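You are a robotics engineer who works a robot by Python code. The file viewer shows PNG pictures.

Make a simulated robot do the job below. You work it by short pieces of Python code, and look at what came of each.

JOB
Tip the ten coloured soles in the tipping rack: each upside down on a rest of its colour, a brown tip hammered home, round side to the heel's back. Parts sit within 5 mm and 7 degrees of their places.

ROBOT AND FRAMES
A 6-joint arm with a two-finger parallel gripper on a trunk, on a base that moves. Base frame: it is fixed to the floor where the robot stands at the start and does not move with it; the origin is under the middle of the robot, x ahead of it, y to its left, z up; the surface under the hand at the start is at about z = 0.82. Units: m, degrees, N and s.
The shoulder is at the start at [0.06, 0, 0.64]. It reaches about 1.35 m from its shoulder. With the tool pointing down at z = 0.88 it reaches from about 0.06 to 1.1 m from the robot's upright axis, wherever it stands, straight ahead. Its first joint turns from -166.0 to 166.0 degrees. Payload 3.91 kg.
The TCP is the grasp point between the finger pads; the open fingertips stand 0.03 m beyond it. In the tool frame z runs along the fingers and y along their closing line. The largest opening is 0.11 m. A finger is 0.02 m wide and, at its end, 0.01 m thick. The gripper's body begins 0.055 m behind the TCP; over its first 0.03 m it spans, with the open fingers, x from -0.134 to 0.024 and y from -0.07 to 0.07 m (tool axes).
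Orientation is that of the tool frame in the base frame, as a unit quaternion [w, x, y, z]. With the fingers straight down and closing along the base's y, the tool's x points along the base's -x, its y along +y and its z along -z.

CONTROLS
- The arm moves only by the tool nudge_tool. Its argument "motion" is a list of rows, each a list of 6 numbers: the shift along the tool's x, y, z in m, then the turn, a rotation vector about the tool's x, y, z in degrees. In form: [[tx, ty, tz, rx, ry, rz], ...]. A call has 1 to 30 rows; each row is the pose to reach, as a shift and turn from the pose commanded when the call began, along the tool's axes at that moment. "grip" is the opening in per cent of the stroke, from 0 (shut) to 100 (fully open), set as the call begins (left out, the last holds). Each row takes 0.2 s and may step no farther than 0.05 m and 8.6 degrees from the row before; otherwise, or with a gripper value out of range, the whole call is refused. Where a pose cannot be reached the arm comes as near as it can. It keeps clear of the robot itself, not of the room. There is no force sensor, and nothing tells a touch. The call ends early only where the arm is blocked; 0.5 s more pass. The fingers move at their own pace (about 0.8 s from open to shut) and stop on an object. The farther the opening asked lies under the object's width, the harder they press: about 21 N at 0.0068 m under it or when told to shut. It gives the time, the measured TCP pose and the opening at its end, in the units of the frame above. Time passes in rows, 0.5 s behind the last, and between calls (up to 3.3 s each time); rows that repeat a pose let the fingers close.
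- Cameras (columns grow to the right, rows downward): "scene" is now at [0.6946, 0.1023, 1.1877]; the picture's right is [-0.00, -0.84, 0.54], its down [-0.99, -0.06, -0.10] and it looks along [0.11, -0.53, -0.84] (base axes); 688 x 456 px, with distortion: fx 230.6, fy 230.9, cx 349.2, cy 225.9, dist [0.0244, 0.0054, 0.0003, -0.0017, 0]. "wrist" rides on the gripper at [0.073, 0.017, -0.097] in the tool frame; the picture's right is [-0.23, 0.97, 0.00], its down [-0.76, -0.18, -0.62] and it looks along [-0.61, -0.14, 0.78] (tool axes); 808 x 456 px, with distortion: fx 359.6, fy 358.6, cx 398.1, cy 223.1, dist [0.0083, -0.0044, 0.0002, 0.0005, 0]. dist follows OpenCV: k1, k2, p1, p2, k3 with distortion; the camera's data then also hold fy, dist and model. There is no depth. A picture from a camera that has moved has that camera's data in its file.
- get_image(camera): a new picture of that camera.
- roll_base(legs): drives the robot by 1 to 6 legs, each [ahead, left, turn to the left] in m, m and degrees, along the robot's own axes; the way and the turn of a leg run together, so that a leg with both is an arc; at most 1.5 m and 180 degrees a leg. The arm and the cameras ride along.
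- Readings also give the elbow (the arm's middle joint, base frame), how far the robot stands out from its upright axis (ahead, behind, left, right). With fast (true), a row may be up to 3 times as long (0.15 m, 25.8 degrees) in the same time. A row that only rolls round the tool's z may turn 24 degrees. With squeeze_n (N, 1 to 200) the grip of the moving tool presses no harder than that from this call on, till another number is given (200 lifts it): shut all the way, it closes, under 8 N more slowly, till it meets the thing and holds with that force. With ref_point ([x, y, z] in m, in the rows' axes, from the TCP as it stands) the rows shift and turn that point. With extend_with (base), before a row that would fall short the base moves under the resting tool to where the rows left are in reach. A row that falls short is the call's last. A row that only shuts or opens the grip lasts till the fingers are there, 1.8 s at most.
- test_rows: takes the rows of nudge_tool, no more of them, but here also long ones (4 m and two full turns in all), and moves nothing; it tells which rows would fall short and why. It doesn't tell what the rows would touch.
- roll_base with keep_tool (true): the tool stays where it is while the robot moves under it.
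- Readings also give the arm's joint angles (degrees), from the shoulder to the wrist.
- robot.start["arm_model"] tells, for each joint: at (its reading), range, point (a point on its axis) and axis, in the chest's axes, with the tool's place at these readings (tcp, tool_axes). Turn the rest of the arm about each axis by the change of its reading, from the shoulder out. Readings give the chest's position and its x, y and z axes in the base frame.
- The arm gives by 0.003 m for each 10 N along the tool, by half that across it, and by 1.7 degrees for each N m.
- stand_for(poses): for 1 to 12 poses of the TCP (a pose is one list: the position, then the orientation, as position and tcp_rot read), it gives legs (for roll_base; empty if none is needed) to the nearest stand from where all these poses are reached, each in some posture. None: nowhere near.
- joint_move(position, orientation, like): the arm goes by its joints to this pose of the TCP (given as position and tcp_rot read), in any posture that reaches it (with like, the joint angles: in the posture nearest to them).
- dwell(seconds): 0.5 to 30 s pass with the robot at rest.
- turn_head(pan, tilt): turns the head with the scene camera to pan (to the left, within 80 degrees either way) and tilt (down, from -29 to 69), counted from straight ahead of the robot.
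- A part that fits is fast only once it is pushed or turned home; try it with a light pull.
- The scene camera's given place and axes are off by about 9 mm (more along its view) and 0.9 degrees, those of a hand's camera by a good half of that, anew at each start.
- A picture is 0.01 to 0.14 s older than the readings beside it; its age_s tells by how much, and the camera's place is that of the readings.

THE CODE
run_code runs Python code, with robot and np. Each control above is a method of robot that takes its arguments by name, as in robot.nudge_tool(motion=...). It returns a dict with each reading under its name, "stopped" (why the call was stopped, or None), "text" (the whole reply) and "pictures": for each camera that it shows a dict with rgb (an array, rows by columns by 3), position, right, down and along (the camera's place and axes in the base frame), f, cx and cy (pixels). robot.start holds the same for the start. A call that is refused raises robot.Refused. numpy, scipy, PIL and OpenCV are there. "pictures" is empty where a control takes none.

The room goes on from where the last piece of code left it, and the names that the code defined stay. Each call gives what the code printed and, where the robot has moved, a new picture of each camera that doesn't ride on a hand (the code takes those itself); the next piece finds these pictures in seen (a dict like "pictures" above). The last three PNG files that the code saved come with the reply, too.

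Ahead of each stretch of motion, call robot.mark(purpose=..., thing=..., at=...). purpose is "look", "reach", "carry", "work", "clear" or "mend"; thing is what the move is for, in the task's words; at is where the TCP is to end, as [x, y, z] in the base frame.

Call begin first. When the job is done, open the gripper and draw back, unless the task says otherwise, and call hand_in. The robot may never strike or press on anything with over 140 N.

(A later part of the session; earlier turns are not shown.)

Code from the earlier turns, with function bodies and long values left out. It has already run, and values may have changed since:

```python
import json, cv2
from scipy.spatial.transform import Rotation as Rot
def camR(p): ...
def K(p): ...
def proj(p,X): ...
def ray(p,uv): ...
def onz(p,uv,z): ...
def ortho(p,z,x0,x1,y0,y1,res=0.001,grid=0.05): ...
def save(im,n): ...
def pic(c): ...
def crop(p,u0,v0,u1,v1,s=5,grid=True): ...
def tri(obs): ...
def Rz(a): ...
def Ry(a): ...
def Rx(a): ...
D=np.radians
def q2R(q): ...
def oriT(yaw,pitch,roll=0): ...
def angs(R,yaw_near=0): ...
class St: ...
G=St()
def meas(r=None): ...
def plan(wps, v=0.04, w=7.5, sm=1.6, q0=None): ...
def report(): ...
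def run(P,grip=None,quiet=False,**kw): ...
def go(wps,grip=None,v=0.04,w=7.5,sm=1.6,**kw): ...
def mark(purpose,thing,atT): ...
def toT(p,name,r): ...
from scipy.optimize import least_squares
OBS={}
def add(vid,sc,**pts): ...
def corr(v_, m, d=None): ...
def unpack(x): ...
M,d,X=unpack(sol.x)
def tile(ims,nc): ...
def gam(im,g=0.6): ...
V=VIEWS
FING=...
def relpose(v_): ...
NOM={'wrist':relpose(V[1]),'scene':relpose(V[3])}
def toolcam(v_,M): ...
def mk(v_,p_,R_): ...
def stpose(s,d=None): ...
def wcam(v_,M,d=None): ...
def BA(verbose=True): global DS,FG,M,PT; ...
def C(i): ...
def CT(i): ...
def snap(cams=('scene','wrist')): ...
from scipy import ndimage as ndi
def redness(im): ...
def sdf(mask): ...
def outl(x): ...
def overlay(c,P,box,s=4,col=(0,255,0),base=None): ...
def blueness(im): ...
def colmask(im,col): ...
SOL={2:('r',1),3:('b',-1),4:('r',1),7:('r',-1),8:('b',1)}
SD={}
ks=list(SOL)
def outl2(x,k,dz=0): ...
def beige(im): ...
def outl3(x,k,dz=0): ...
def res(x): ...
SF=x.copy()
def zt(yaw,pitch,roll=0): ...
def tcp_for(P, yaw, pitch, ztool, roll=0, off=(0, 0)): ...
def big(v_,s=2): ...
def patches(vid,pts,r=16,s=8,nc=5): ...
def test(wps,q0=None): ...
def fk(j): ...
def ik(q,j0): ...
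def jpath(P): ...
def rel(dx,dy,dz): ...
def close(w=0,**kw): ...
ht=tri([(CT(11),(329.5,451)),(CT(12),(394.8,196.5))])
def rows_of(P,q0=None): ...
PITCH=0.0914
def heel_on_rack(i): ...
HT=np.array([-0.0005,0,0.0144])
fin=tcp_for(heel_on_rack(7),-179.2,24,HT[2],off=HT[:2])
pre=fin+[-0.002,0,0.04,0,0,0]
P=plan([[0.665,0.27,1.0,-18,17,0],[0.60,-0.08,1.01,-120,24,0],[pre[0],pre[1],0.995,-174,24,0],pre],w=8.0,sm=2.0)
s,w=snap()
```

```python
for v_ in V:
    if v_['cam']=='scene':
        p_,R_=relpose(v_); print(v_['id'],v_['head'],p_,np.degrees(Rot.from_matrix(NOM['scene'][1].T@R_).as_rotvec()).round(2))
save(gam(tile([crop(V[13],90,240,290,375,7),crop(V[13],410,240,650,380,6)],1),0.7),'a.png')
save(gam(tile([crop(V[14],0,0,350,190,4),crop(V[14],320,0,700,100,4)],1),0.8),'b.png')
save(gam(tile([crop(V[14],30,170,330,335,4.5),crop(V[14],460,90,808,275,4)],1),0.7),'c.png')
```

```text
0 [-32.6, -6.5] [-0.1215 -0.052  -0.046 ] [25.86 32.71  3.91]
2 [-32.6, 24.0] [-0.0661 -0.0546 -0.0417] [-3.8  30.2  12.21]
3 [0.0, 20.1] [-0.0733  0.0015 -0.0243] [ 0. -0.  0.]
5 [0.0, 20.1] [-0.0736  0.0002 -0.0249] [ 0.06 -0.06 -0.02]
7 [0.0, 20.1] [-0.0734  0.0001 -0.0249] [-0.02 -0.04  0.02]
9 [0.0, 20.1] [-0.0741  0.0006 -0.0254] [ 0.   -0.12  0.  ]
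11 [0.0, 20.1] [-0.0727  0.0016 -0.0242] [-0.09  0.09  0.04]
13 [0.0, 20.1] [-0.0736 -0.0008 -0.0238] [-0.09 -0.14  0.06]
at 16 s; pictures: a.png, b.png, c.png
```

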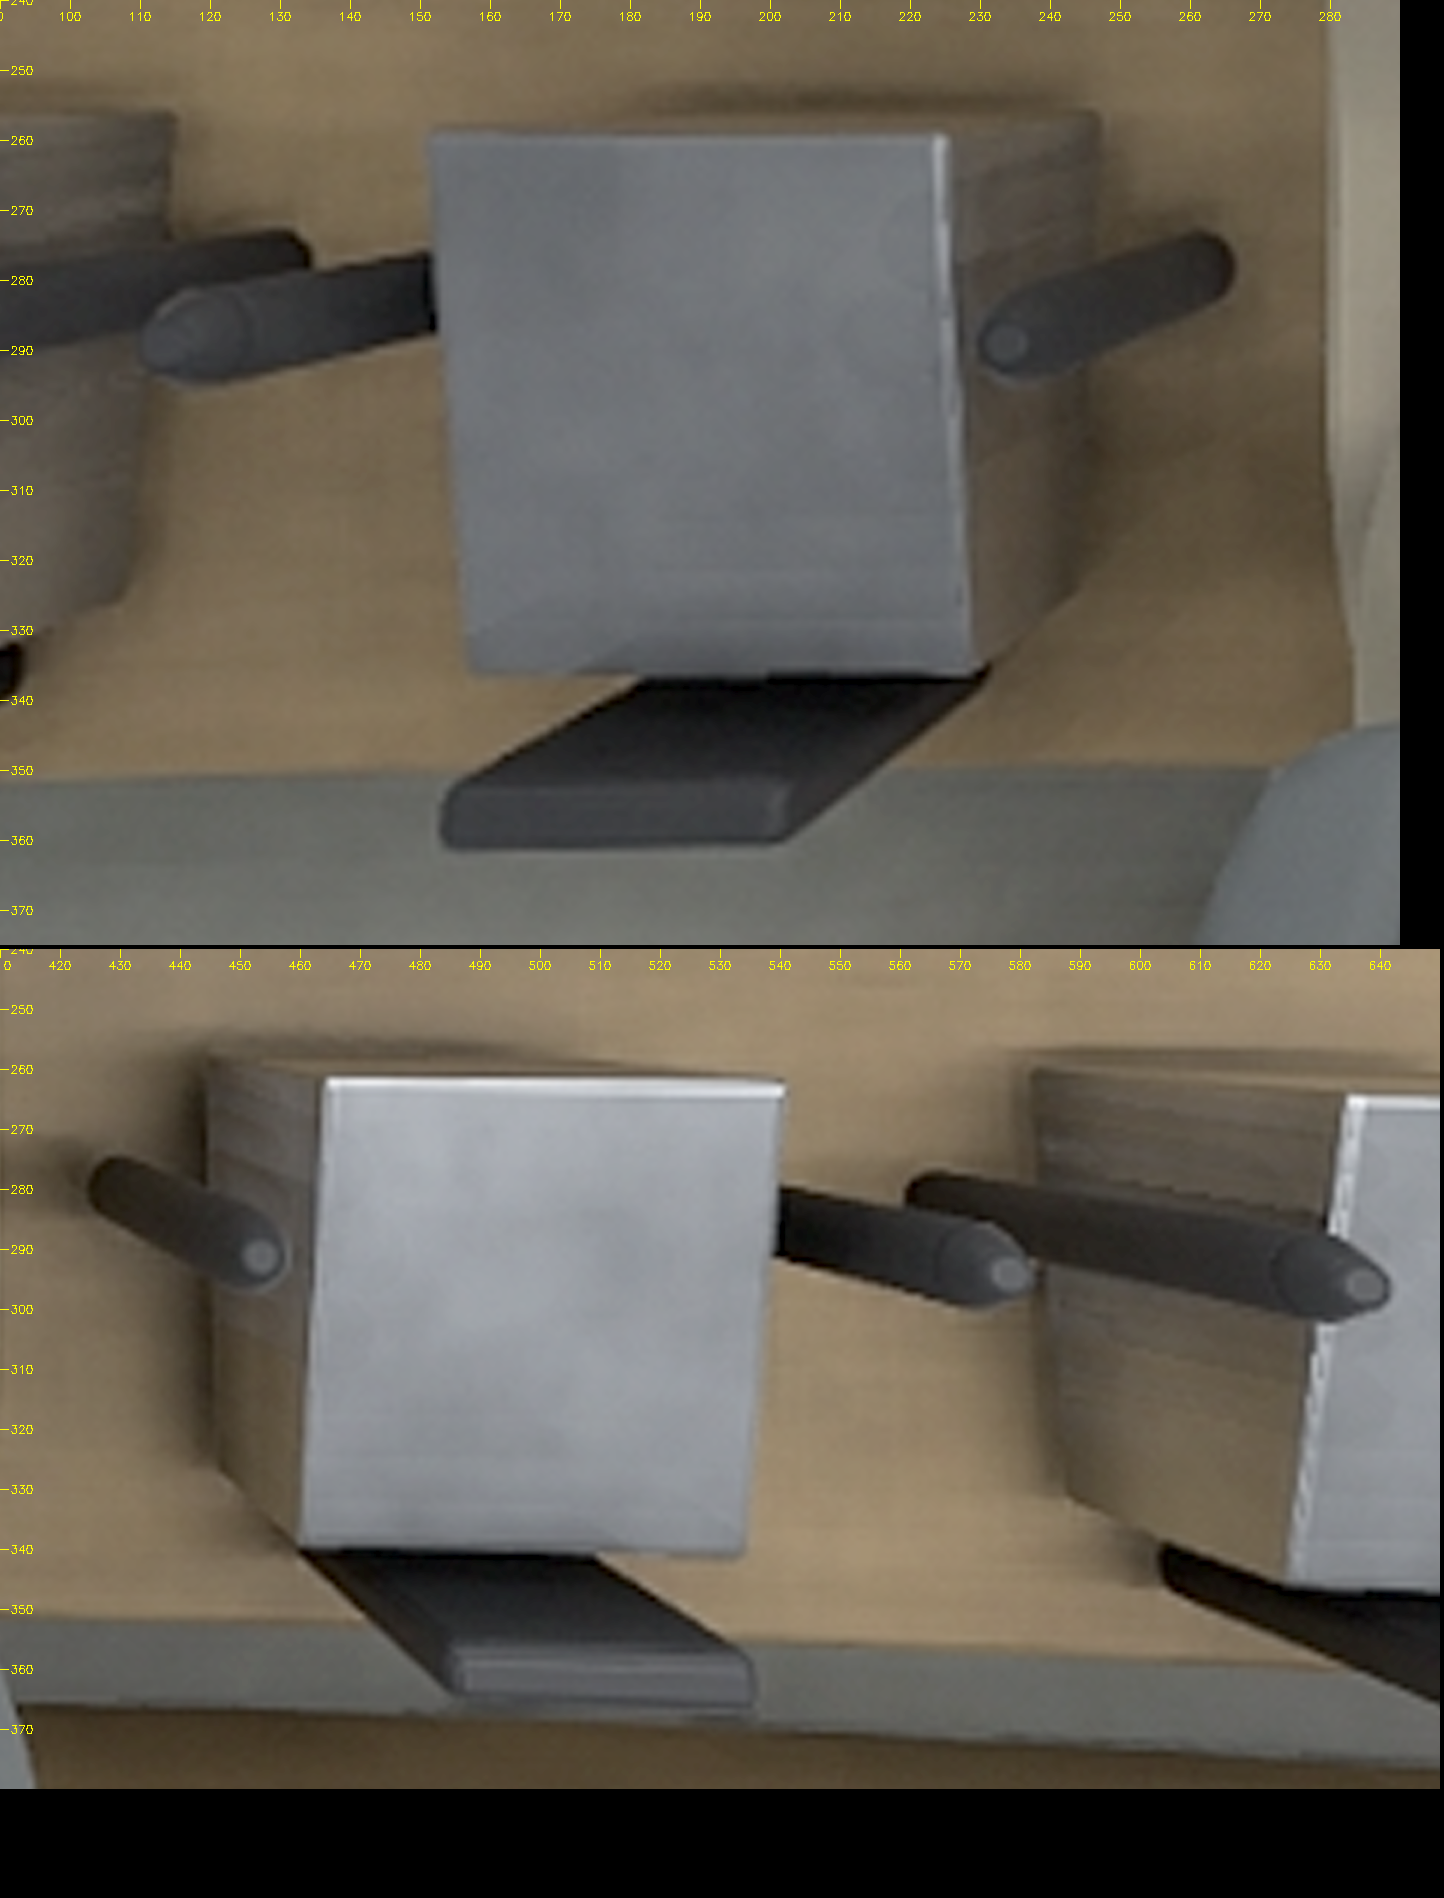

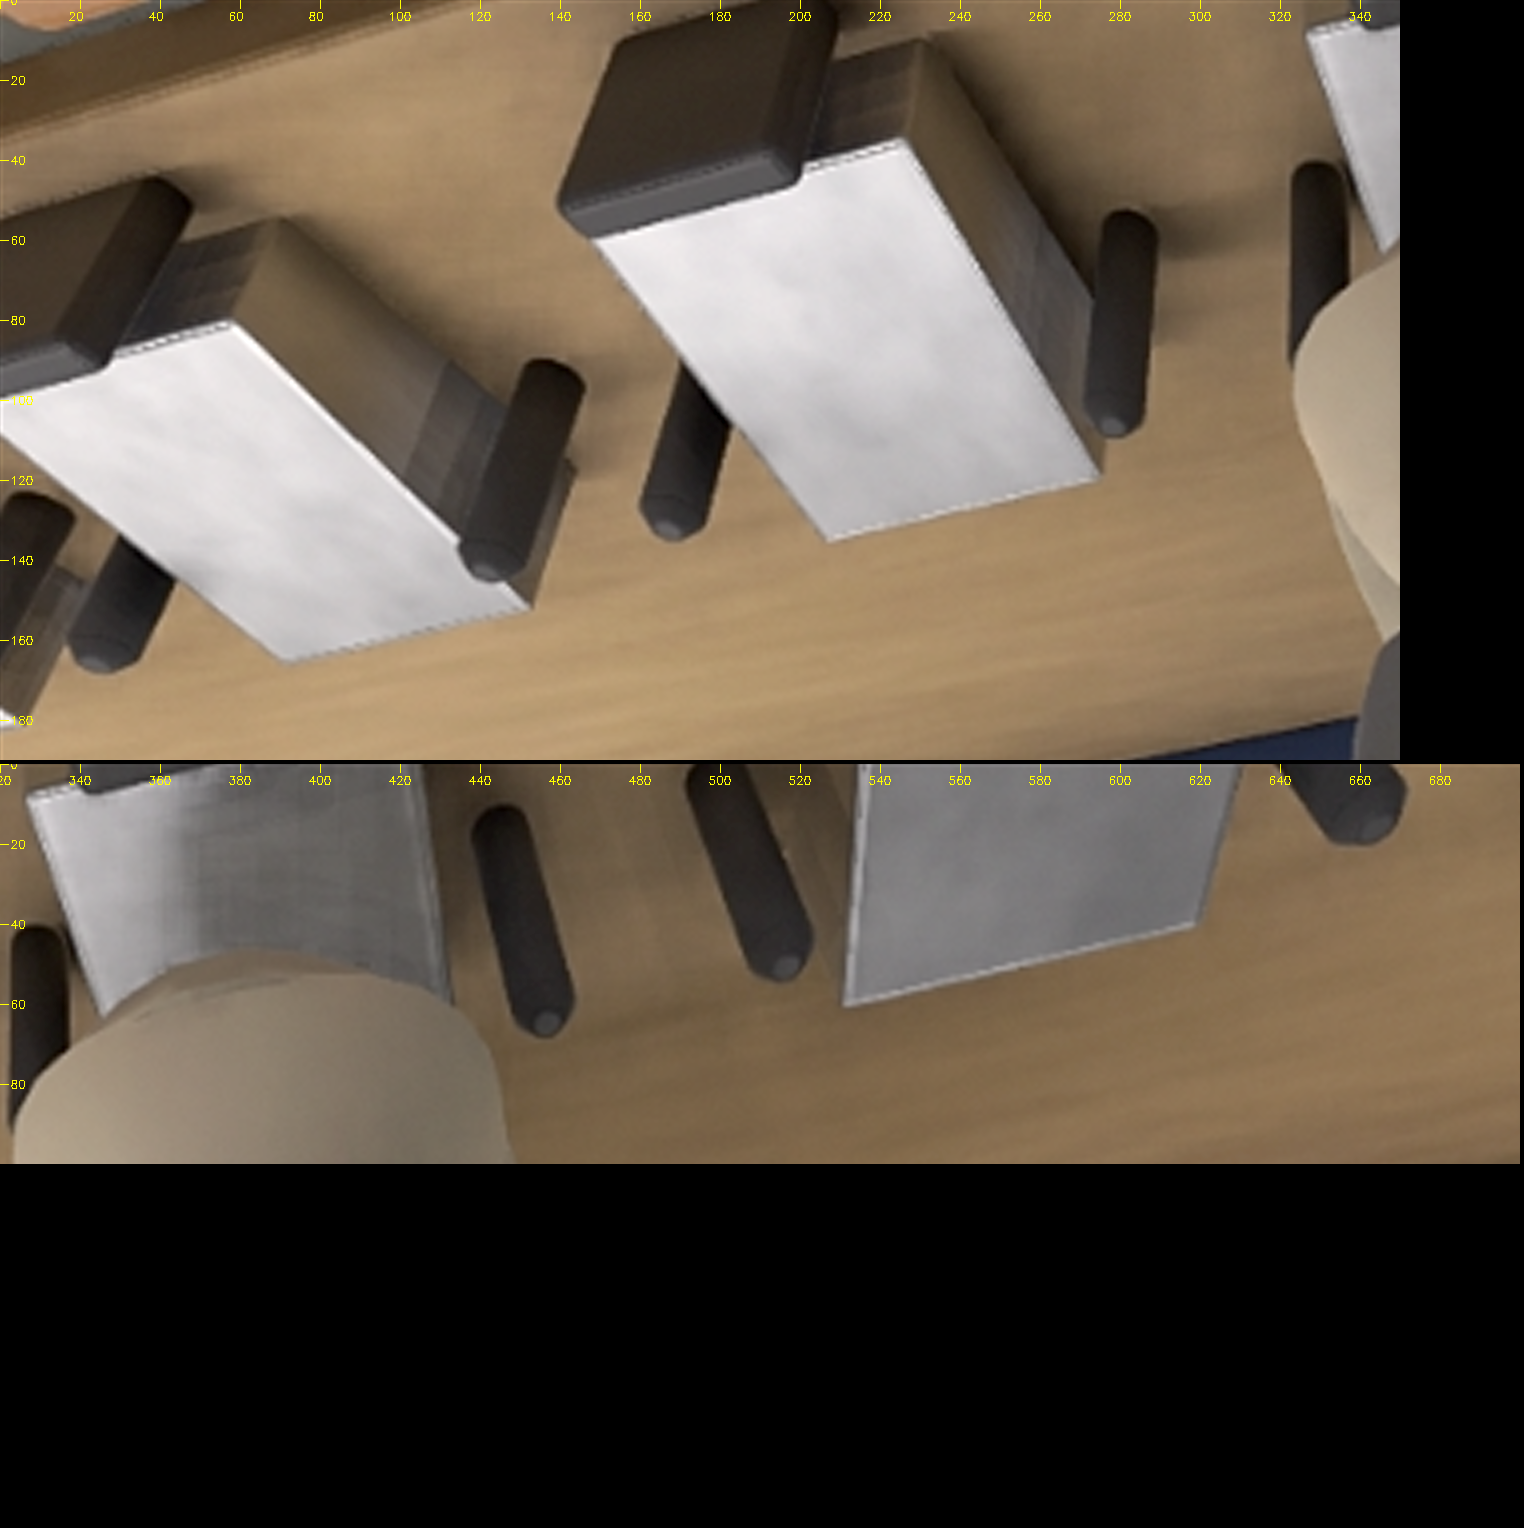

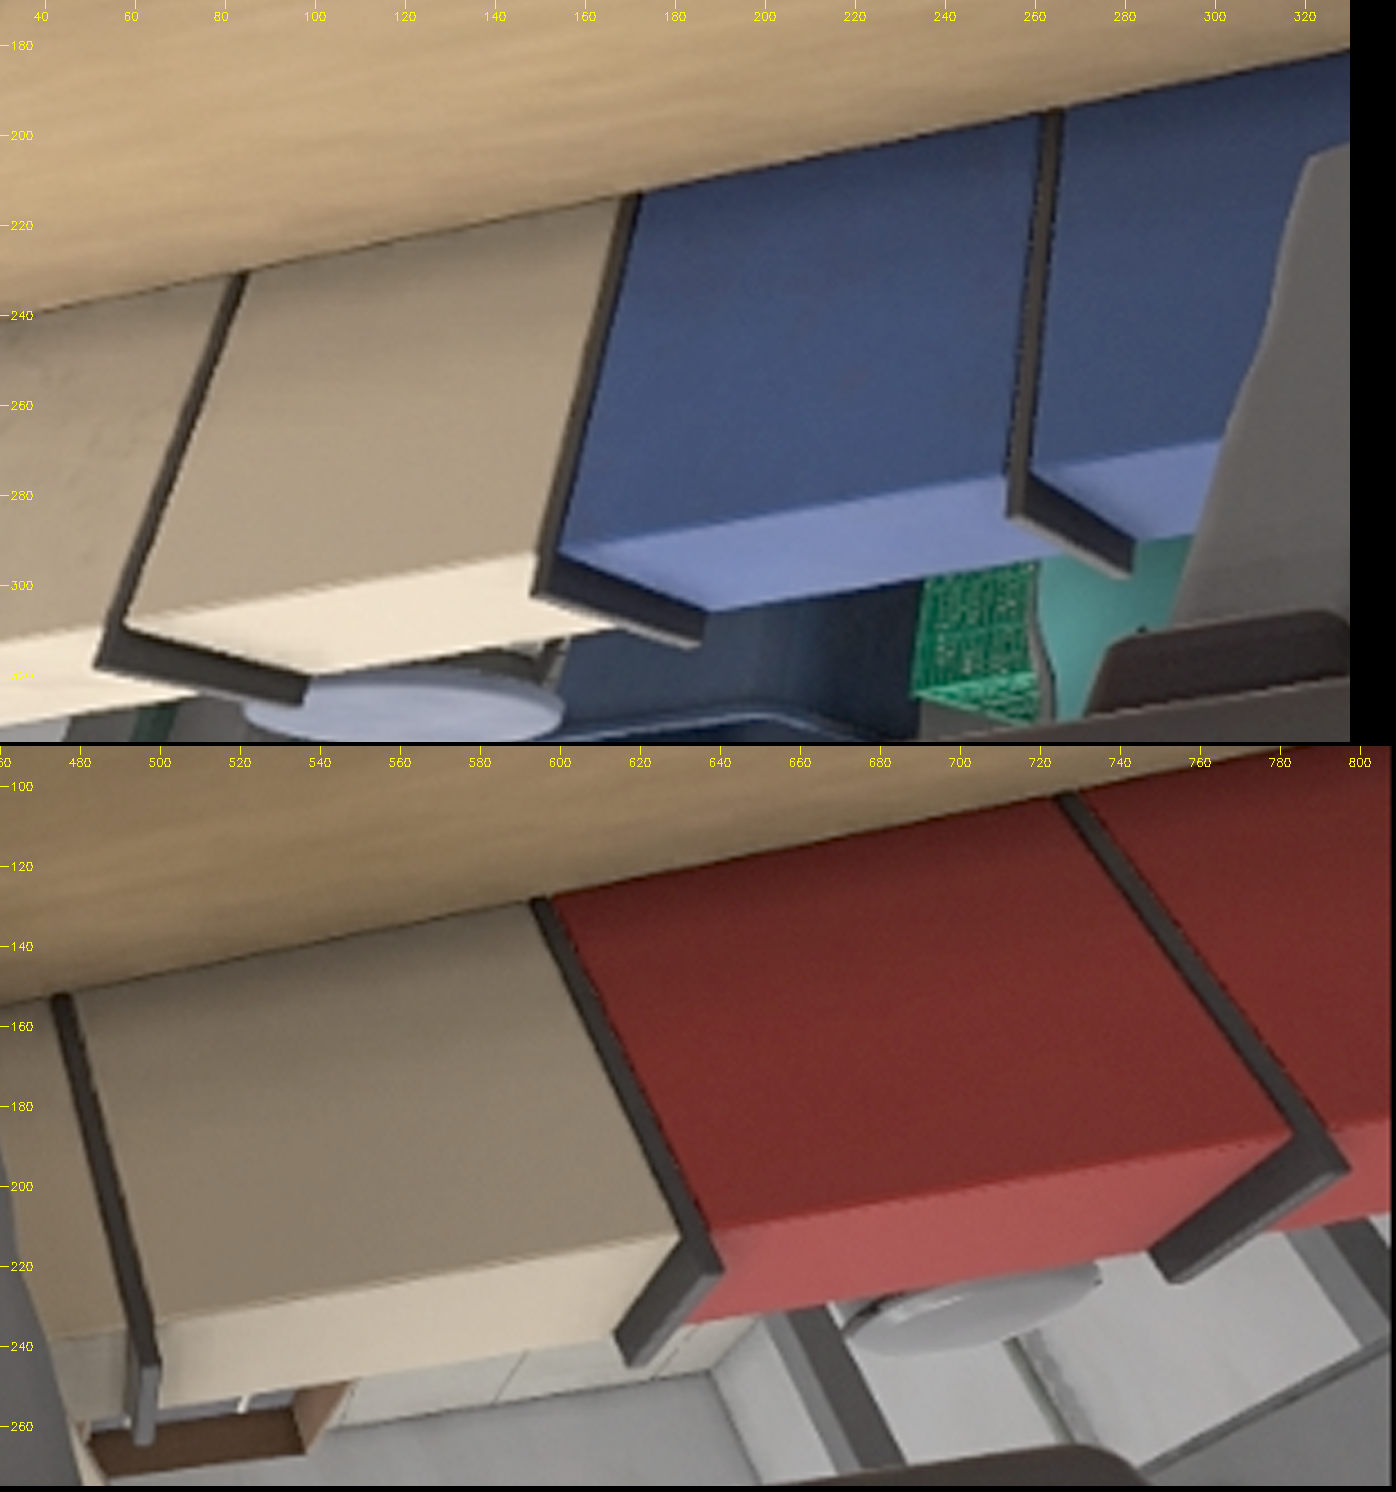

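```python
import re
add(13,1,a8NR=(151.3,259),a8NL=(225.3,259),a8FR=(157.3,336.7),a8FL=(229.3,336.3),P8R=(114.3,289.3),P8L=(233.8,288.8),s8=(178,356),a6NR=(464.3,261.3),a6NL=(541,262.3),a6FR=(460,340),a6FL=(534.5,341.3),P6R=(453.4,291),P6L=(578.2,294),P5R=(637.3,296),a5NR=(634.3,264.3),a5FR=(624.3,346.3),s6=(510.5,361.5))
add(14,1,a6FR=(226,34.5),a6NR=(275.5,119.5),a6NL=(207,135.5),P6R=(278.3,106.5),P6L=(167,132.5),s6=(170.5,49),a5FR=(58.5,80),a5NR=(133,152),a5NL=(71.5,165.5),P5R=(121,142.5),P5L=(24,166),a7FL=(326.5,8),P7R=(456.7,64.8),a8NL=(530.8,60.7),a8NR=(619,40.5),P8L=(516.8,50.5),P8R=(664,15),
    d3F=(53,318),d4F=(150.3,301.8),d5F=(255.7,284.5),d7F=(497.3,245),d8F=(637.5,221.3),d9F=(794.5,196),d5B=(280,297.5),d7B=(496,264),d8B=(619,244.5),d9B=(755,223.5),d4B=(184,313.3),
    e3=(83.5,230.5),e4=(170.7,212.7),e5=(263.8,194.3),e7=(475.5,152),e8=(595,128),e9=(726.5,101.5),r4RF=(149,292.7),r8RF=(630.5,212.5),r9RF=(783.5,186.7),r5RF=(253.5,275))
add(5,1,e1=(341,330),e2=(408.3,330),e3=(475.5,331)); OBS.pop('r2bot',None)
save(gam(tile([crop(V[13],290,330,390,380,8),crop(V[11],290,330,390,380,8),crop(V[7],230,330,280,380,8),crop(V[7],390,330,440,380,8)],2),0.7),'a.png')
FING+=[(13,-1,1,(310.7,344.2)),(13,-1,-1,(368,345)),(11,-1,1,(305.8,350.5)),(11,-1,-1,(362.7,351)),(7,-1,1,(255.3,351)),(7,-1,-1,(414.7,352))]
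FING=[f for f in FING if f[0] not in (11,13)]+[f for f in FING if f[0] in (11,13)]
LOC={'aN':[-0.031,0.0213,0.869],'aF':[0.015,0.0215,0.860],'p':[-0.016,0.032,0.875],'P':[-0.016,0.032,0.879],'s':[0.022,0,0.872],'dF':[-0.135,0.0457,0.924],'dB':[-0.173,0.0457,0.925],'e':[-0.135,0.0457,0.84],'rF':[-0.134,0.044,0.917],'rB':[-0.172,0.044,0.919]}
LK=list(LOC); RK=np.array([0.5705,0.0951,0.014,0.0914,0,0])
def parse(n):
    m=re.match(r'^([apPsder])(\d+)([A-Z]*)$',n)
    if not m: return None
    t,i,sfx=m.group(1),int(m.group(2)),m.group(3)
    if t=='a': return 'a'+sfx[0],i,1 if sfx[1]=='L' else -1
    if t in 'pP': return t,i,1 if sfx=='L' else -1
    if t=='s': return t,i,0
    if t=='d': return 'd'+sfx,i,-1
    if t=='e': return t,i,-1
    if t=='r': return 'r'+sfx[1],i,1 if sfx[0]=='L' else -1
def rackpt(l,i,rk=None):
    rk=RK if rk is None else rk; l=np.array(l,float); y=l[1]-rk[3]*(i-3)
    return np.r_[rk[:2],0]+Rz(rk[2])@np.array([l[0],y,l[2]+rk[4]*y+rk[5]*l[0]])
def rp(n,rk=None,loc=None):
    k,i,sg=parse(n); l=(loc or LOC)[k]; return rackpt([l[0],l[1]*sg,l[2]],i,rk)
SC={}
def toolcam(v_,M,sc=None):
    p_,R_=v_.get('nom',NOM[v_['cam']]); m=M[v_['cam']]
    p_,R_=p_+R_@m[:3], R_@Rot.from_rotvec(m[3:]).as_matrix()
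    sc=SC.get(v_['id']) if sc is None else sc
    if sc is not None: p_=p_+sc[:3]; R_=Rot.from_rotvec(sc[3:]).as_matrix()@R_
    return p_,R_
def wcam(v_,M,d=None,sc=None):
    tp,tR=stpose(v_['st'],d); p_,R_=toolcam(v_,M,sc); o=mk(v_,tp+tR@p_,tR@R_); o['tp'],o['tR']=tp,tR; return o
def BA():
    global M,DS,PT,FG,RK,LOC,SC
    free=[n for n in OBS if parse(n) is None and len(OBS[n])>=2]; rack=[n for n in OBS if parse(n)]; names=free+rack
    vids=sorted({i for n in names for i in OBS[n]}); sts=sorted({V[i]['st'] for i in vids}); scs=[i for i in vids if V[i]['cam']=='scene']
    X0=np.array([tri([(C(i),uv) for i,uv in OBS[n].items()])[0] for n in free])
    idx={i:[j for j,n in enumerate(names) if i in OBS[n]] for i in vids}; uvs={i:np.array([OBS[names[j]][i] for j in idx[i]]) for i in vids}
    sz=np.cumsum([0,6,6,3,6,3*len(LK),6*len(sts),6*len(scs),3*len(free)])
    pr=[parse(n) for n in rack]; ki=np.array([LK.index(a[0]) for a in pr]); ii=np.array([a[1] for a in pr]); sg=np.array([a[2] for a in pr])
    def un(x):
        a=[x[sz[k]:sz[k+1]] for k in range(8)]
        return {'scene':a[0],'wrist':a[1]},a[2],a[3],a[4].reshape(-1,3),dict(zip(sts,a[5].reshape(-1,6))),dict(zip(scs,a[6].reshape(-1,6))),a[7].reshape(-1,3)
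    def res(x):
        M_,fg,rk,loc,d,sc,Xf=un(x); out=[]; l=loc[ki]; y=l[:,1]*sg-rk[3]*(ii-3)
        X=np.r_[Xf,np.r_[rk[:2],0]+np.c_[l[:,0],y,l[:,2]+rk[4]*y]@Rz(rk[2]).T]
        for i in vids: out.append(((proj(wcam(V[i],M_,d[V[i]['st']],sc.get(i)),X[idx[i]])-uvs[i])/0.5).ravel())
        for i,sx,sy,uv in FING:
            if i not in vids: continue
            c=mk(V[i],*toolcam(V[i],M_,sc.get(i))); r_=(proj(c,np.array([sx*(0.01+fg[0]),sy*(V[i]['grip']/2+fg[1]),0.03+fg[2]]))-uv)/0.7; out.append(r_)
        out+=[M_['scene']/np.r_[.008,.008,.012,.012,.012,.012],M_['wrist']/np.r_[.004,.004,.006,.007,.007,.007],fg/np.r_[.001,.001,.001],[(loc[LK.index('s'),0]-0.022)/1e-4,loc[LK.index('s'),1]/1e-3,rk[4]/0.002,rk[5]/1e-3]]
        out+=[d[s]/np.r_[.0006,.0006,.0006,.002,.002,.002] for s in sts]+[sc[i]/np.r_[.0015,.0015,.0015,.004,.004,.004] for i in scs]
        return np.concatenate(out)
    x0=np.r_[M['scene'],M['wrist'],FG,RK,np.ravel([LOC[k] for k in LK]),np.ravel([DS.get(s,np.zeros(6)) for s in sts]),np.ravel([SC.get(i,np.zeros(6)) for i in scs]),X0.ravel()]
    sol=least_squares(res,x0,loss='soft_l1',f_scale=2,x_scale=0.01,max_nfev=25)
    M,FG,RK,loc,d,sc,X=un(sol.x); DS.update(d); SC.update(sc); LOC=dict(zip(LK,loc)); PT=dict(zip(free,X))
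    print('rms',np.sqrt(np.mean(sol.fun**2)),'finger',FG*1e3,'rack',RK)
    for k in M: print(k,M[k][:3]*1e3,np.degrees(M[k][3:]))
    for s in sts: print('st',s,(DS[s][:3]*1e3).round(2),np.degrees(DS[s][3:]).round(2))
    for s in scs: print('sc',s,(SC[s][:3]*1e3).round(2),np.degrees(SC[s][3:]).round(2))
    print(LOC)
BA()
for n in sorted(PT): print(n,PT[n],end=' | ')
```

```text
rms 0.8993197890865272 finger [-0.4696  0.9084 -0.4995] rack [ 0.5702  0.0948  0.011   0.0921 -0.0008  0.    ]
scene [ 6.2904  9.1826 11.4669] [ 0.238  -0.9213 -0.003 ]
wrist [ 0.7203 -0.252   6.0908] [ 0.4293  0.0846 -0.0248]
st 0 [-0.03  0.69  0.23] [ 0.05 -0.01  0.02]
st 1 [ 0.6  -0.41  0.18] [ 0.   -0.02  0.  ]
st 2 [-0.62 -0.23  0.09] [-0.    0.01  0.01]
st 5 [ 0.05  0.02 -0.53] [-0.07 -0.02 -0.02]
sc 0 [ 0.14 -0.59  1.49] [ 0.08 -0.04  0.11]
sc 2 [-0.4  -1.15  0.47] [0.11 0.13 0.05]
sc 3 [-0.34 -0.52 -0.51] [-0.01  0.06  0.04]
sc 5 [-0.33 -0.36 -0.61] [-0.19 -0.04  0.  ]
sc 7 [-0.6   0.02 -0.32] [-0.04 -0.07 -0.08]
sc 13 [ 1.39  1.12 -0.7 ] [-0.09 -0.15  0.01]
{'aN': array([-0.0314,  0.0215,  0.8686]), 'aF': array([0.0155, 0.0216, 0.8596]), 'p': array([-0.0159,  0.0321,  0.875 ]), 'P': array([-0.0159,  0.032 ,  0.8773]), 's': array([ 0.022 , -0.    ,  0.8708]), 'dF': array([-0.1346,  0.0458,  0.9235]), 'dB': array([-0.173 ,  0.0459,  0.924 ]), 'e': array([-0.134 ,  0.046 ,  0.8411]), 'rF': array([-0.1342,  0.0435,  0.9158]), 'rB': array([-0.1733,  0.0436,  0.9172])}
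h1 [0.6966 0.3068 0.8706] | h10 [ 0.8937 -0.358   0.8695] | h2 [0.8887 0.2351 0.8687] | h3 [0.6982 0.1592 0.8704] | h4 [0.8894 0.087  0.8696] | h5 [0.6995 0.0103 0.8705] | h7 [ 0.7009 -0.1368  0.8698] | h8 [ 0.8905 -0.2076  0.871 ] | lFL [0.6312 0.4633 0.8964] | lFR [0.6323 0.3865 0.896 ] | lNL [0.5177 0.4611 0.8972] | lNR [0.5189 0.3853 0.8971] | t2L [0.6701 0.2571 0.8228] | t2R [0.6713 0.2132 0.8226] | t4L [0.6719 0.1108 0.8218] | t4R [0.673  0.0663 0.8215] | t6L [ 0.6735 -0.0335  0.824 ] | t6R [ 0.6735 -0.078   0.8236] |
at 16 s; pictures: a.png
```

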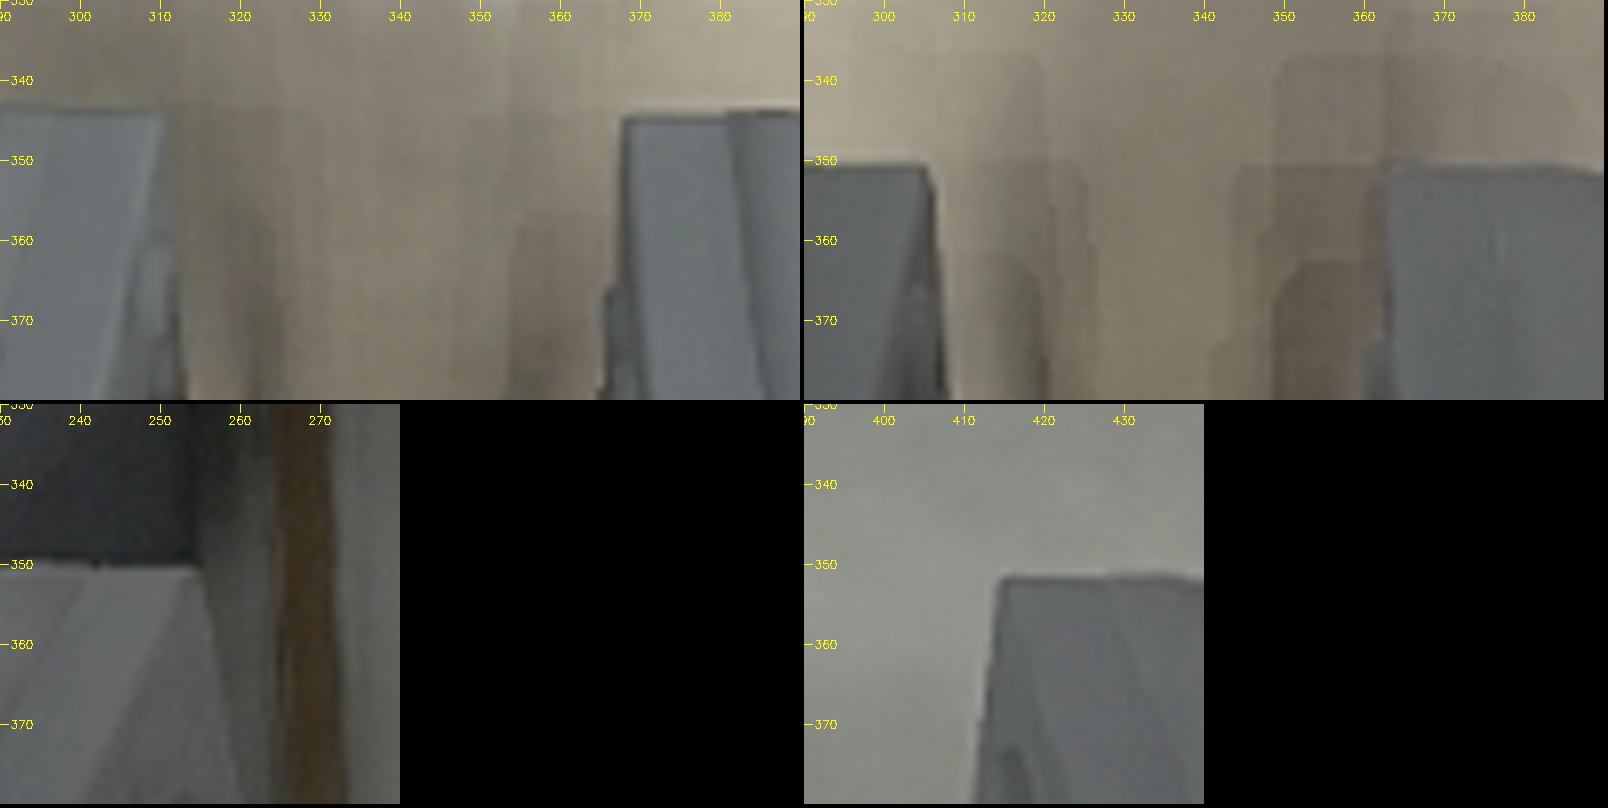

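```python
ss=np.arange(-0.217,-0.012,0.003); kn=np.arange(-0.218,-0.007,0.01); nk=len(kn)
def solepts(x,dz=0):
    z=np.interp(ss,kn,x[:nk])+dz; w=np.interp(ss,kn,x[nk:2*nk]); m=np.interp(ss,kn,x[2*nk:3*nk])
    return np.r_[np.c_[ss,m+w,z-0.05],np.c_[ss,m-w,z-0.05]]   # origin: heel top, lying on the table
def outl4(x,k,dz=0):
    j=ks.index(k); cx,cy,yw=x[3*nk+1+3*j:3*nk+4+3*j]
    return solepts(x,dz)@Rz(yw+(0 if SOL[k][1]>0 else np.pi)).T+[cx,cy,0.870]
for k,i in ((2,7),(2,8),(3,8)):
    im=cv2.resize(V[i]['rgb'],None,fx=4,fy=4,interpolation=cv2.INTER_CUBIC); m=colmask(im,SOL[k][0])
    lab,n=ndi.label(m); c=proj(C(i),np.array([0.73,0.3075-0.0735*(k-1),0.84 if k==2 else 0.83])); l=lab[int(c[1]*4),int(c[0]*4)]
    SD[k,i]=ndi.gaussian_filter(sdf(ndi.binary_fill_holes(lab==l))/4,1.5)
CC={i:C(i) for i in range(9)}
def res(x):
    out=[]
    for (k,i),sd in SD.items():
        c=CC[i]; r_=[]
        for dz in (0,-x[3*nk]):
            uv=proj(c,outl4(x,k,dz)); ok=(uv[:,1]>3)&(uv[:,0]>3)
            r_.append(ndi.map_coordinates(sd,[(uv[:,1]+.5)*4-.5,(uv[:,0]+.5)*4-.5],order=1,mode='nearest')*ok)
        out.append(np.maximum(*r_))
    out+=[np.diff(x[:nk],2)/0.0007,np.diff(x[nk:2*nk],2)/0.002,np.diff(x[2*nk:3*nk],2)/0.0005,x[2*nk:2*nk+1]/0.0002,[(x[3*nk]-0.003)/0.001]]
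    out+=[(x[3*nk+1+3*j:3*nk+3+3*j]-PT['h%d'%k][:2])/0.0003 for j,k in enumerate(ks)]
    return np.concatenate(out)
k0=np.arange(-0.12,0.0925,0.01); o=SF
x0=np.r_[np.interp(kn+0.098,k0,o[:22]),np.interp(kn+0.098,k0,o[22:44]),np.interp(kn+0.098,k0,o[44:66]+0.065*k0)-0.006,0.003,np.ravel([[*PT['h%d'%k][:2],0.005] for k in ks])]
sol=least_squares(res,x0,loss='cauchy',f_scale=0.7,x_scale=0.01); SM=sol.x
print(np.c_[kn,SM[:nk],SM[nk:2*nk],SM[2*nk:3*nk]],SM[3*nk],SM[3*nk+1:].reshape(-1,3))
SC[11]=SC[7].copy(); SC[9]=SC[7].copy()
# sole in the tool frame at the pick
Rp=oriT(0.6,12.0); inh=(solepts(SM)@Rz(np.pi+D(0.6)).T)@Rp+HT
save(tile([overlay(CT(13),inh,(180,0,500,330),3),overlay(CT(14),inh,(300,30,520,330),3)],2),'a.png')
```

```text
[[-0.218   0.0026  0.0208  0.0083]
 [-0.208   0.0063  0.0259  0.0073]
 [-0.198   0.0101  0.0298  0.0063]
 [-0.188   0.0138  0.0337  0.0053]
 [-0.178   0.0172  0.037   0.0043]
 [-0.168   0.0193  0.0393  0.0032]
 [-0.158   0.0213  0.0408  0.0023]
 [-0.148   0.0233  0.041   0.0015]
 [-0.138   0.0252  0.04    0.001 ]
 [-0.128   0.0253  0.0379  0.0005]
 [-0.118   0.0249  0.0351  0.0002]
 [-0.108   0.0225  0.0318 -0.0001]
 [-0.098   0.02    0.0286 -0.0003]
 [-0.088   0.0176  0.026  -0.0006]
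 [-0.078   0.0153  0.0242 -0.0004]
 [-0.068   0.0128  0.0235 -0.0002]
 [-0.058   0.0102  0.0233  0.0002]
 [-0.048   0.0077  0.0234  0.0005]
 [-0.038   0.0055  0.024   0.0009]
 [-0.028   0.0039  0.0241  0.0012]
 [-0.018   0.0025  0.0252  0.0008]
 [-0.008   0.0013  0.0262  0.0003]] 0.0023482438348826325 [[ 0.8884  0.2352  0.0382]
 [ 0.6958  0.1596  0.02  ]
 [ 0.8895  0.0871  0.0265]
 [ 0.6977 -0.1368  0.0255]
 [ 0.8905 -0.2076  0.0121]]
at 16 s; pictures: a.png
```

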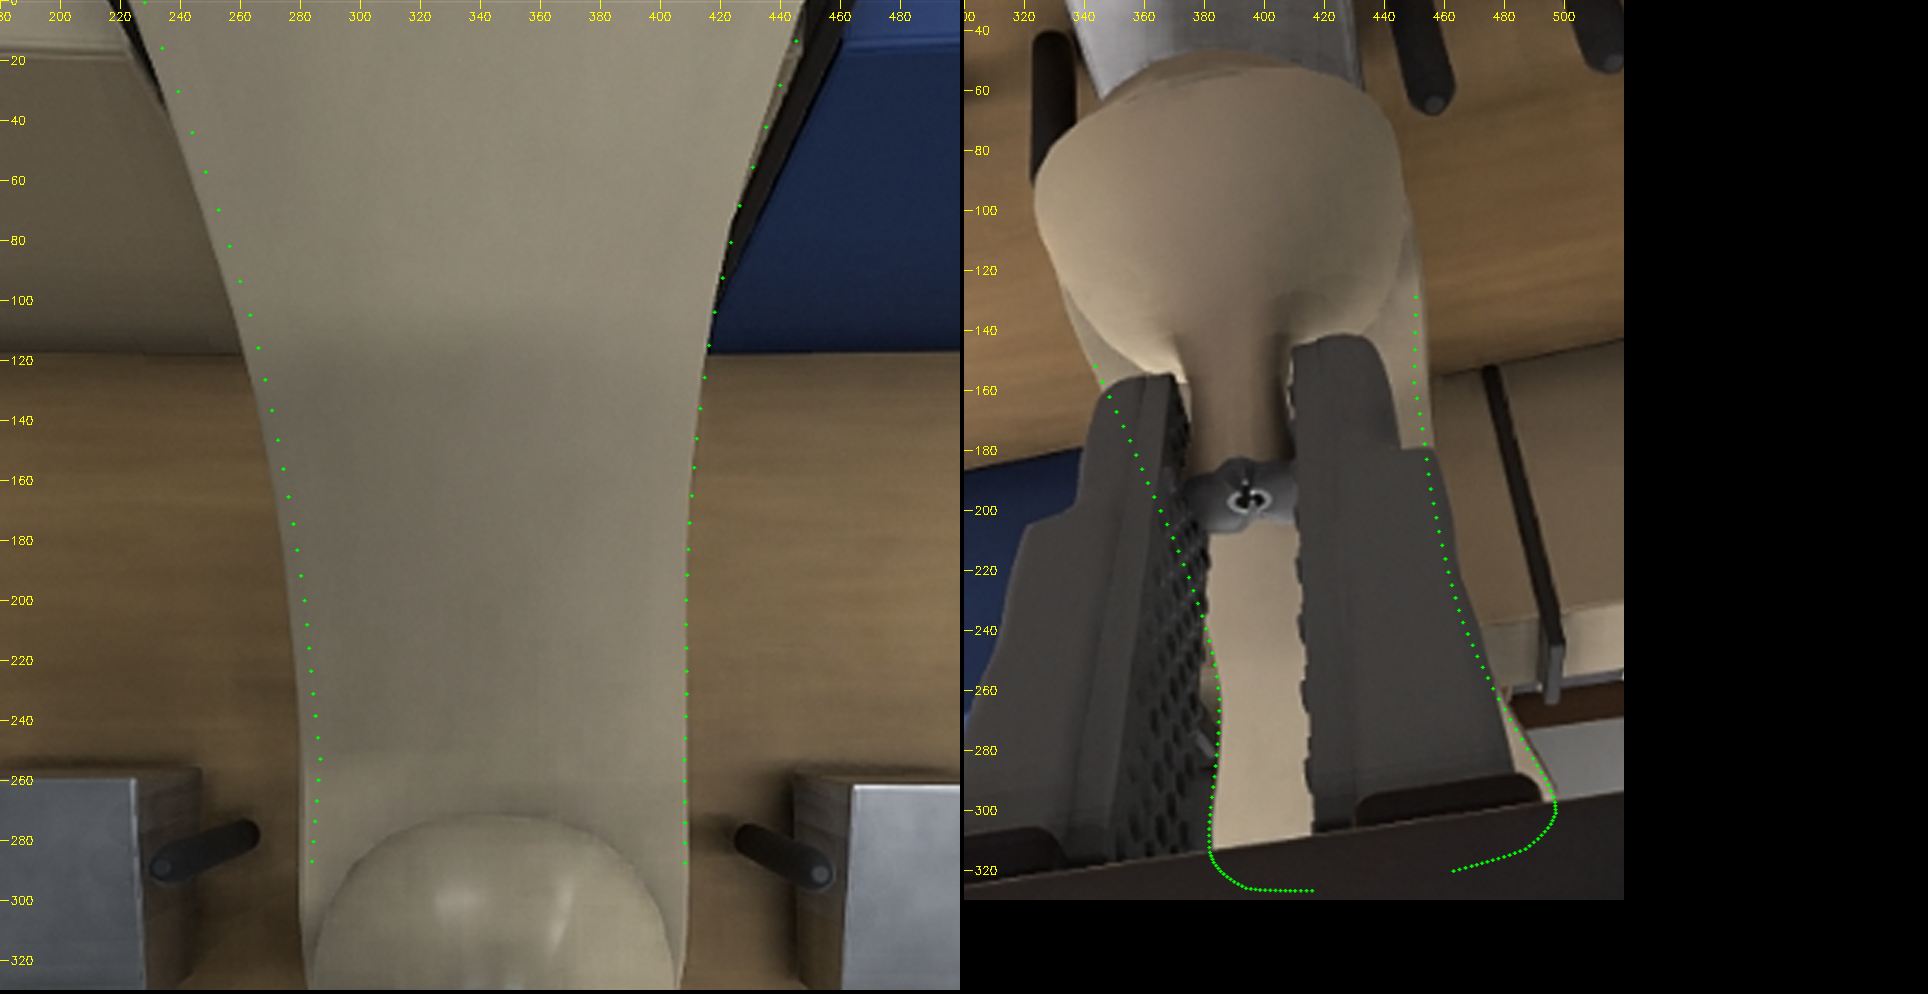

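```python
def heel_on_rack(i): return rackpt([-0.0004,0,0.9138],i)
def err():
    p_,R_=meas(); return np.r_[p_-G.q[:3],angs(R_,G.q[3])-G.q[3:]]
fin=tcp_for(heel_on_rack(7),-178.9,24,HT[2],off=HT[:2]); print(fin)
e=err(); cmd=fin-e*np.array([.7,.7,.7,.5,.5,0])
mark('carry','beige sole',fin)
go([np.r_[cmd+[-0.0015,0,0.016,0,0,0],0.025],np.r_[cmd,0.01]],sm=1.2)
s,w=snap(); print(s['id'],w['id'])
save(big(s),'a.png'); save(big(w,1.7),'b.png')
```

```text
[   0.5801   -0.2733    0.927  -178.9      24.        0.    ]
t 17.2 at [ 0.5791 -0.2721  0.9282] [-178.9   24.3    0.1] err mm [-0.9  0.6  0.6] deg [0.1 0.4 0.1] grip 0.0132 j [44.6, 8.1, 0.0, 97.6, -10.7, 95.9, 154.3] stop None
15 16
at 17 s; pictures: scene, a.png, b.png
```

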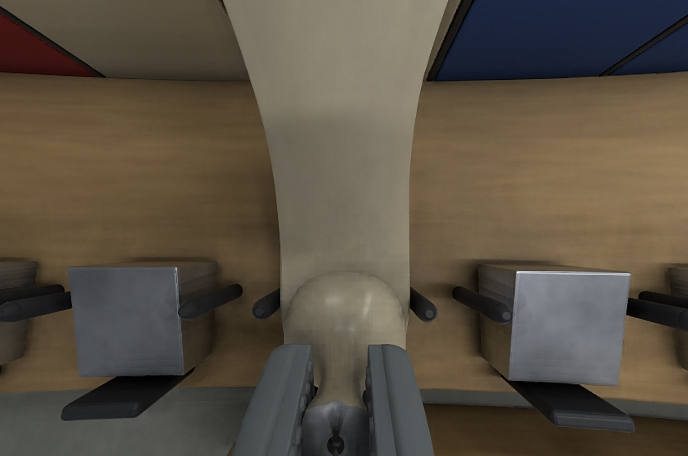

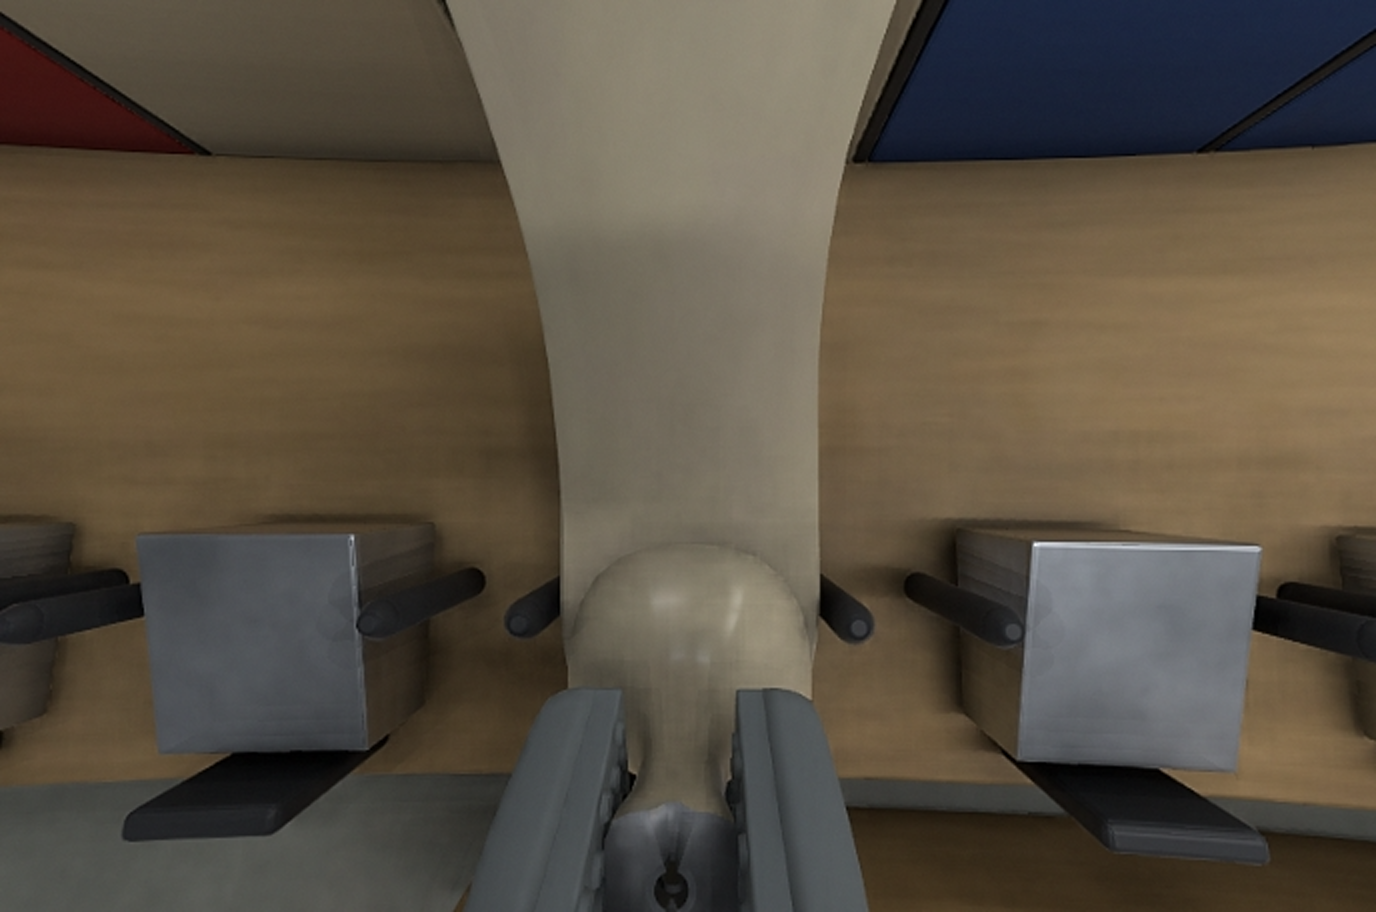

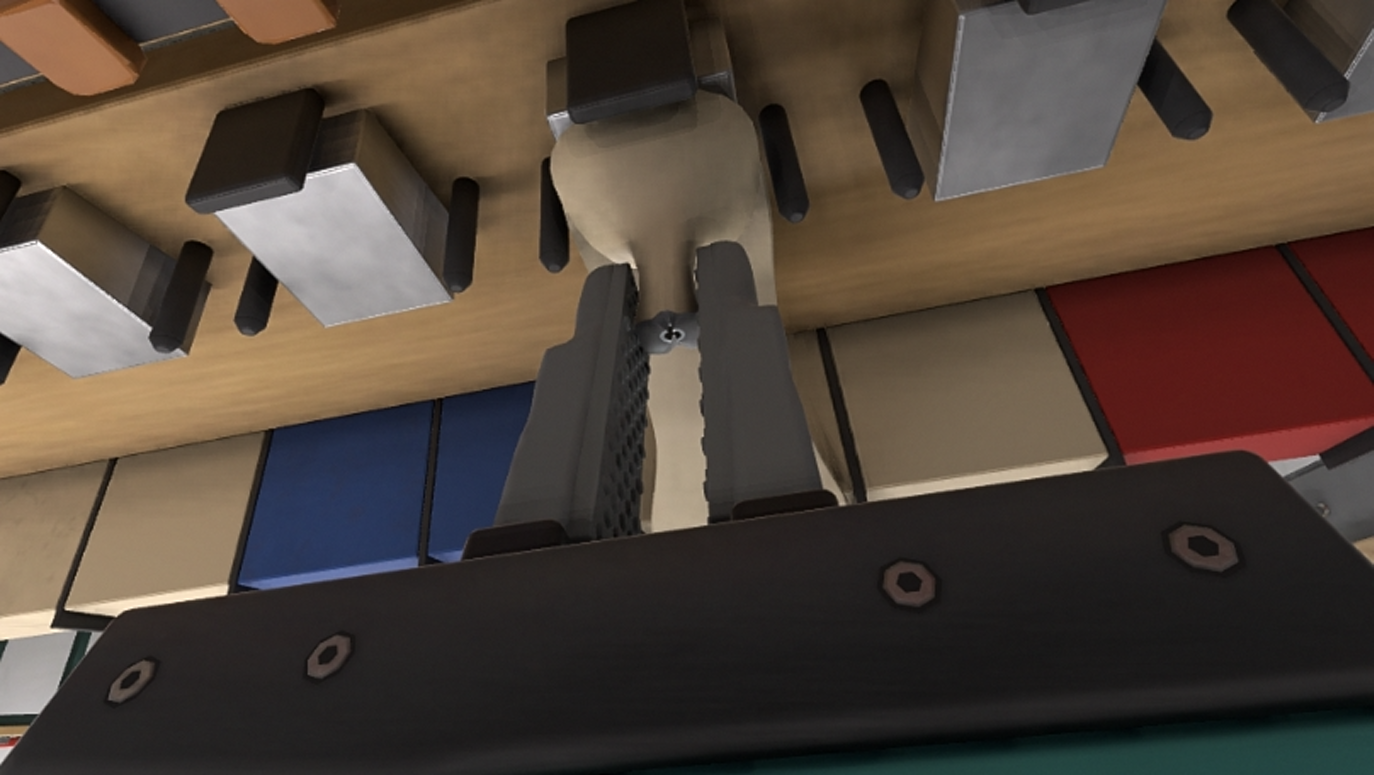

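```python
H9=np.array([0.7024,-0.2847,0.870])
def release_to(wps,w=0.04,hold=2,**kw):
    P=plan(wps,**kw); P=np.r_[np.tile(G.q,(hold,1)),P]
    return run(P,grip=w)
pre=tcp_for(H9,-179.0,12,0.055)
mark('clear','beige sole',G.q+[0.01,0,0.045,0,0,0])
release_to([np.r_[G.q+[0.008,0,0.045,0,-2,0],0.03],pre+[-0.02,0,0.035,0,2,0],pre])
s,w=snap(); print(s['id'],w['id']); SC[s['id']]=SC[13].copy()
save(big(s),'a.png'); save(big(w,1.7),'b.png')
sel={'h9':H9,'h7r':heel_on_rack(7)}
save(tile(patches(s['id'],sel,22,8)+patches(w['id'],sel,22,8),4),'c.png')
```

```text
t 19.9 at [ 0.7143 -0.2839  0.9225] [-179.    12.2   -0. ] err mm [ 0.4  0.6 -1.3] deg [-0.   0.2 -0. ] grip 0.0404 j [42.5, 16.6, 0.0, 85.3, -4.8, 89.0, 156.1] stop None
17 18
at 20 s; pictures: scene, a.png, b.png, c.png
```

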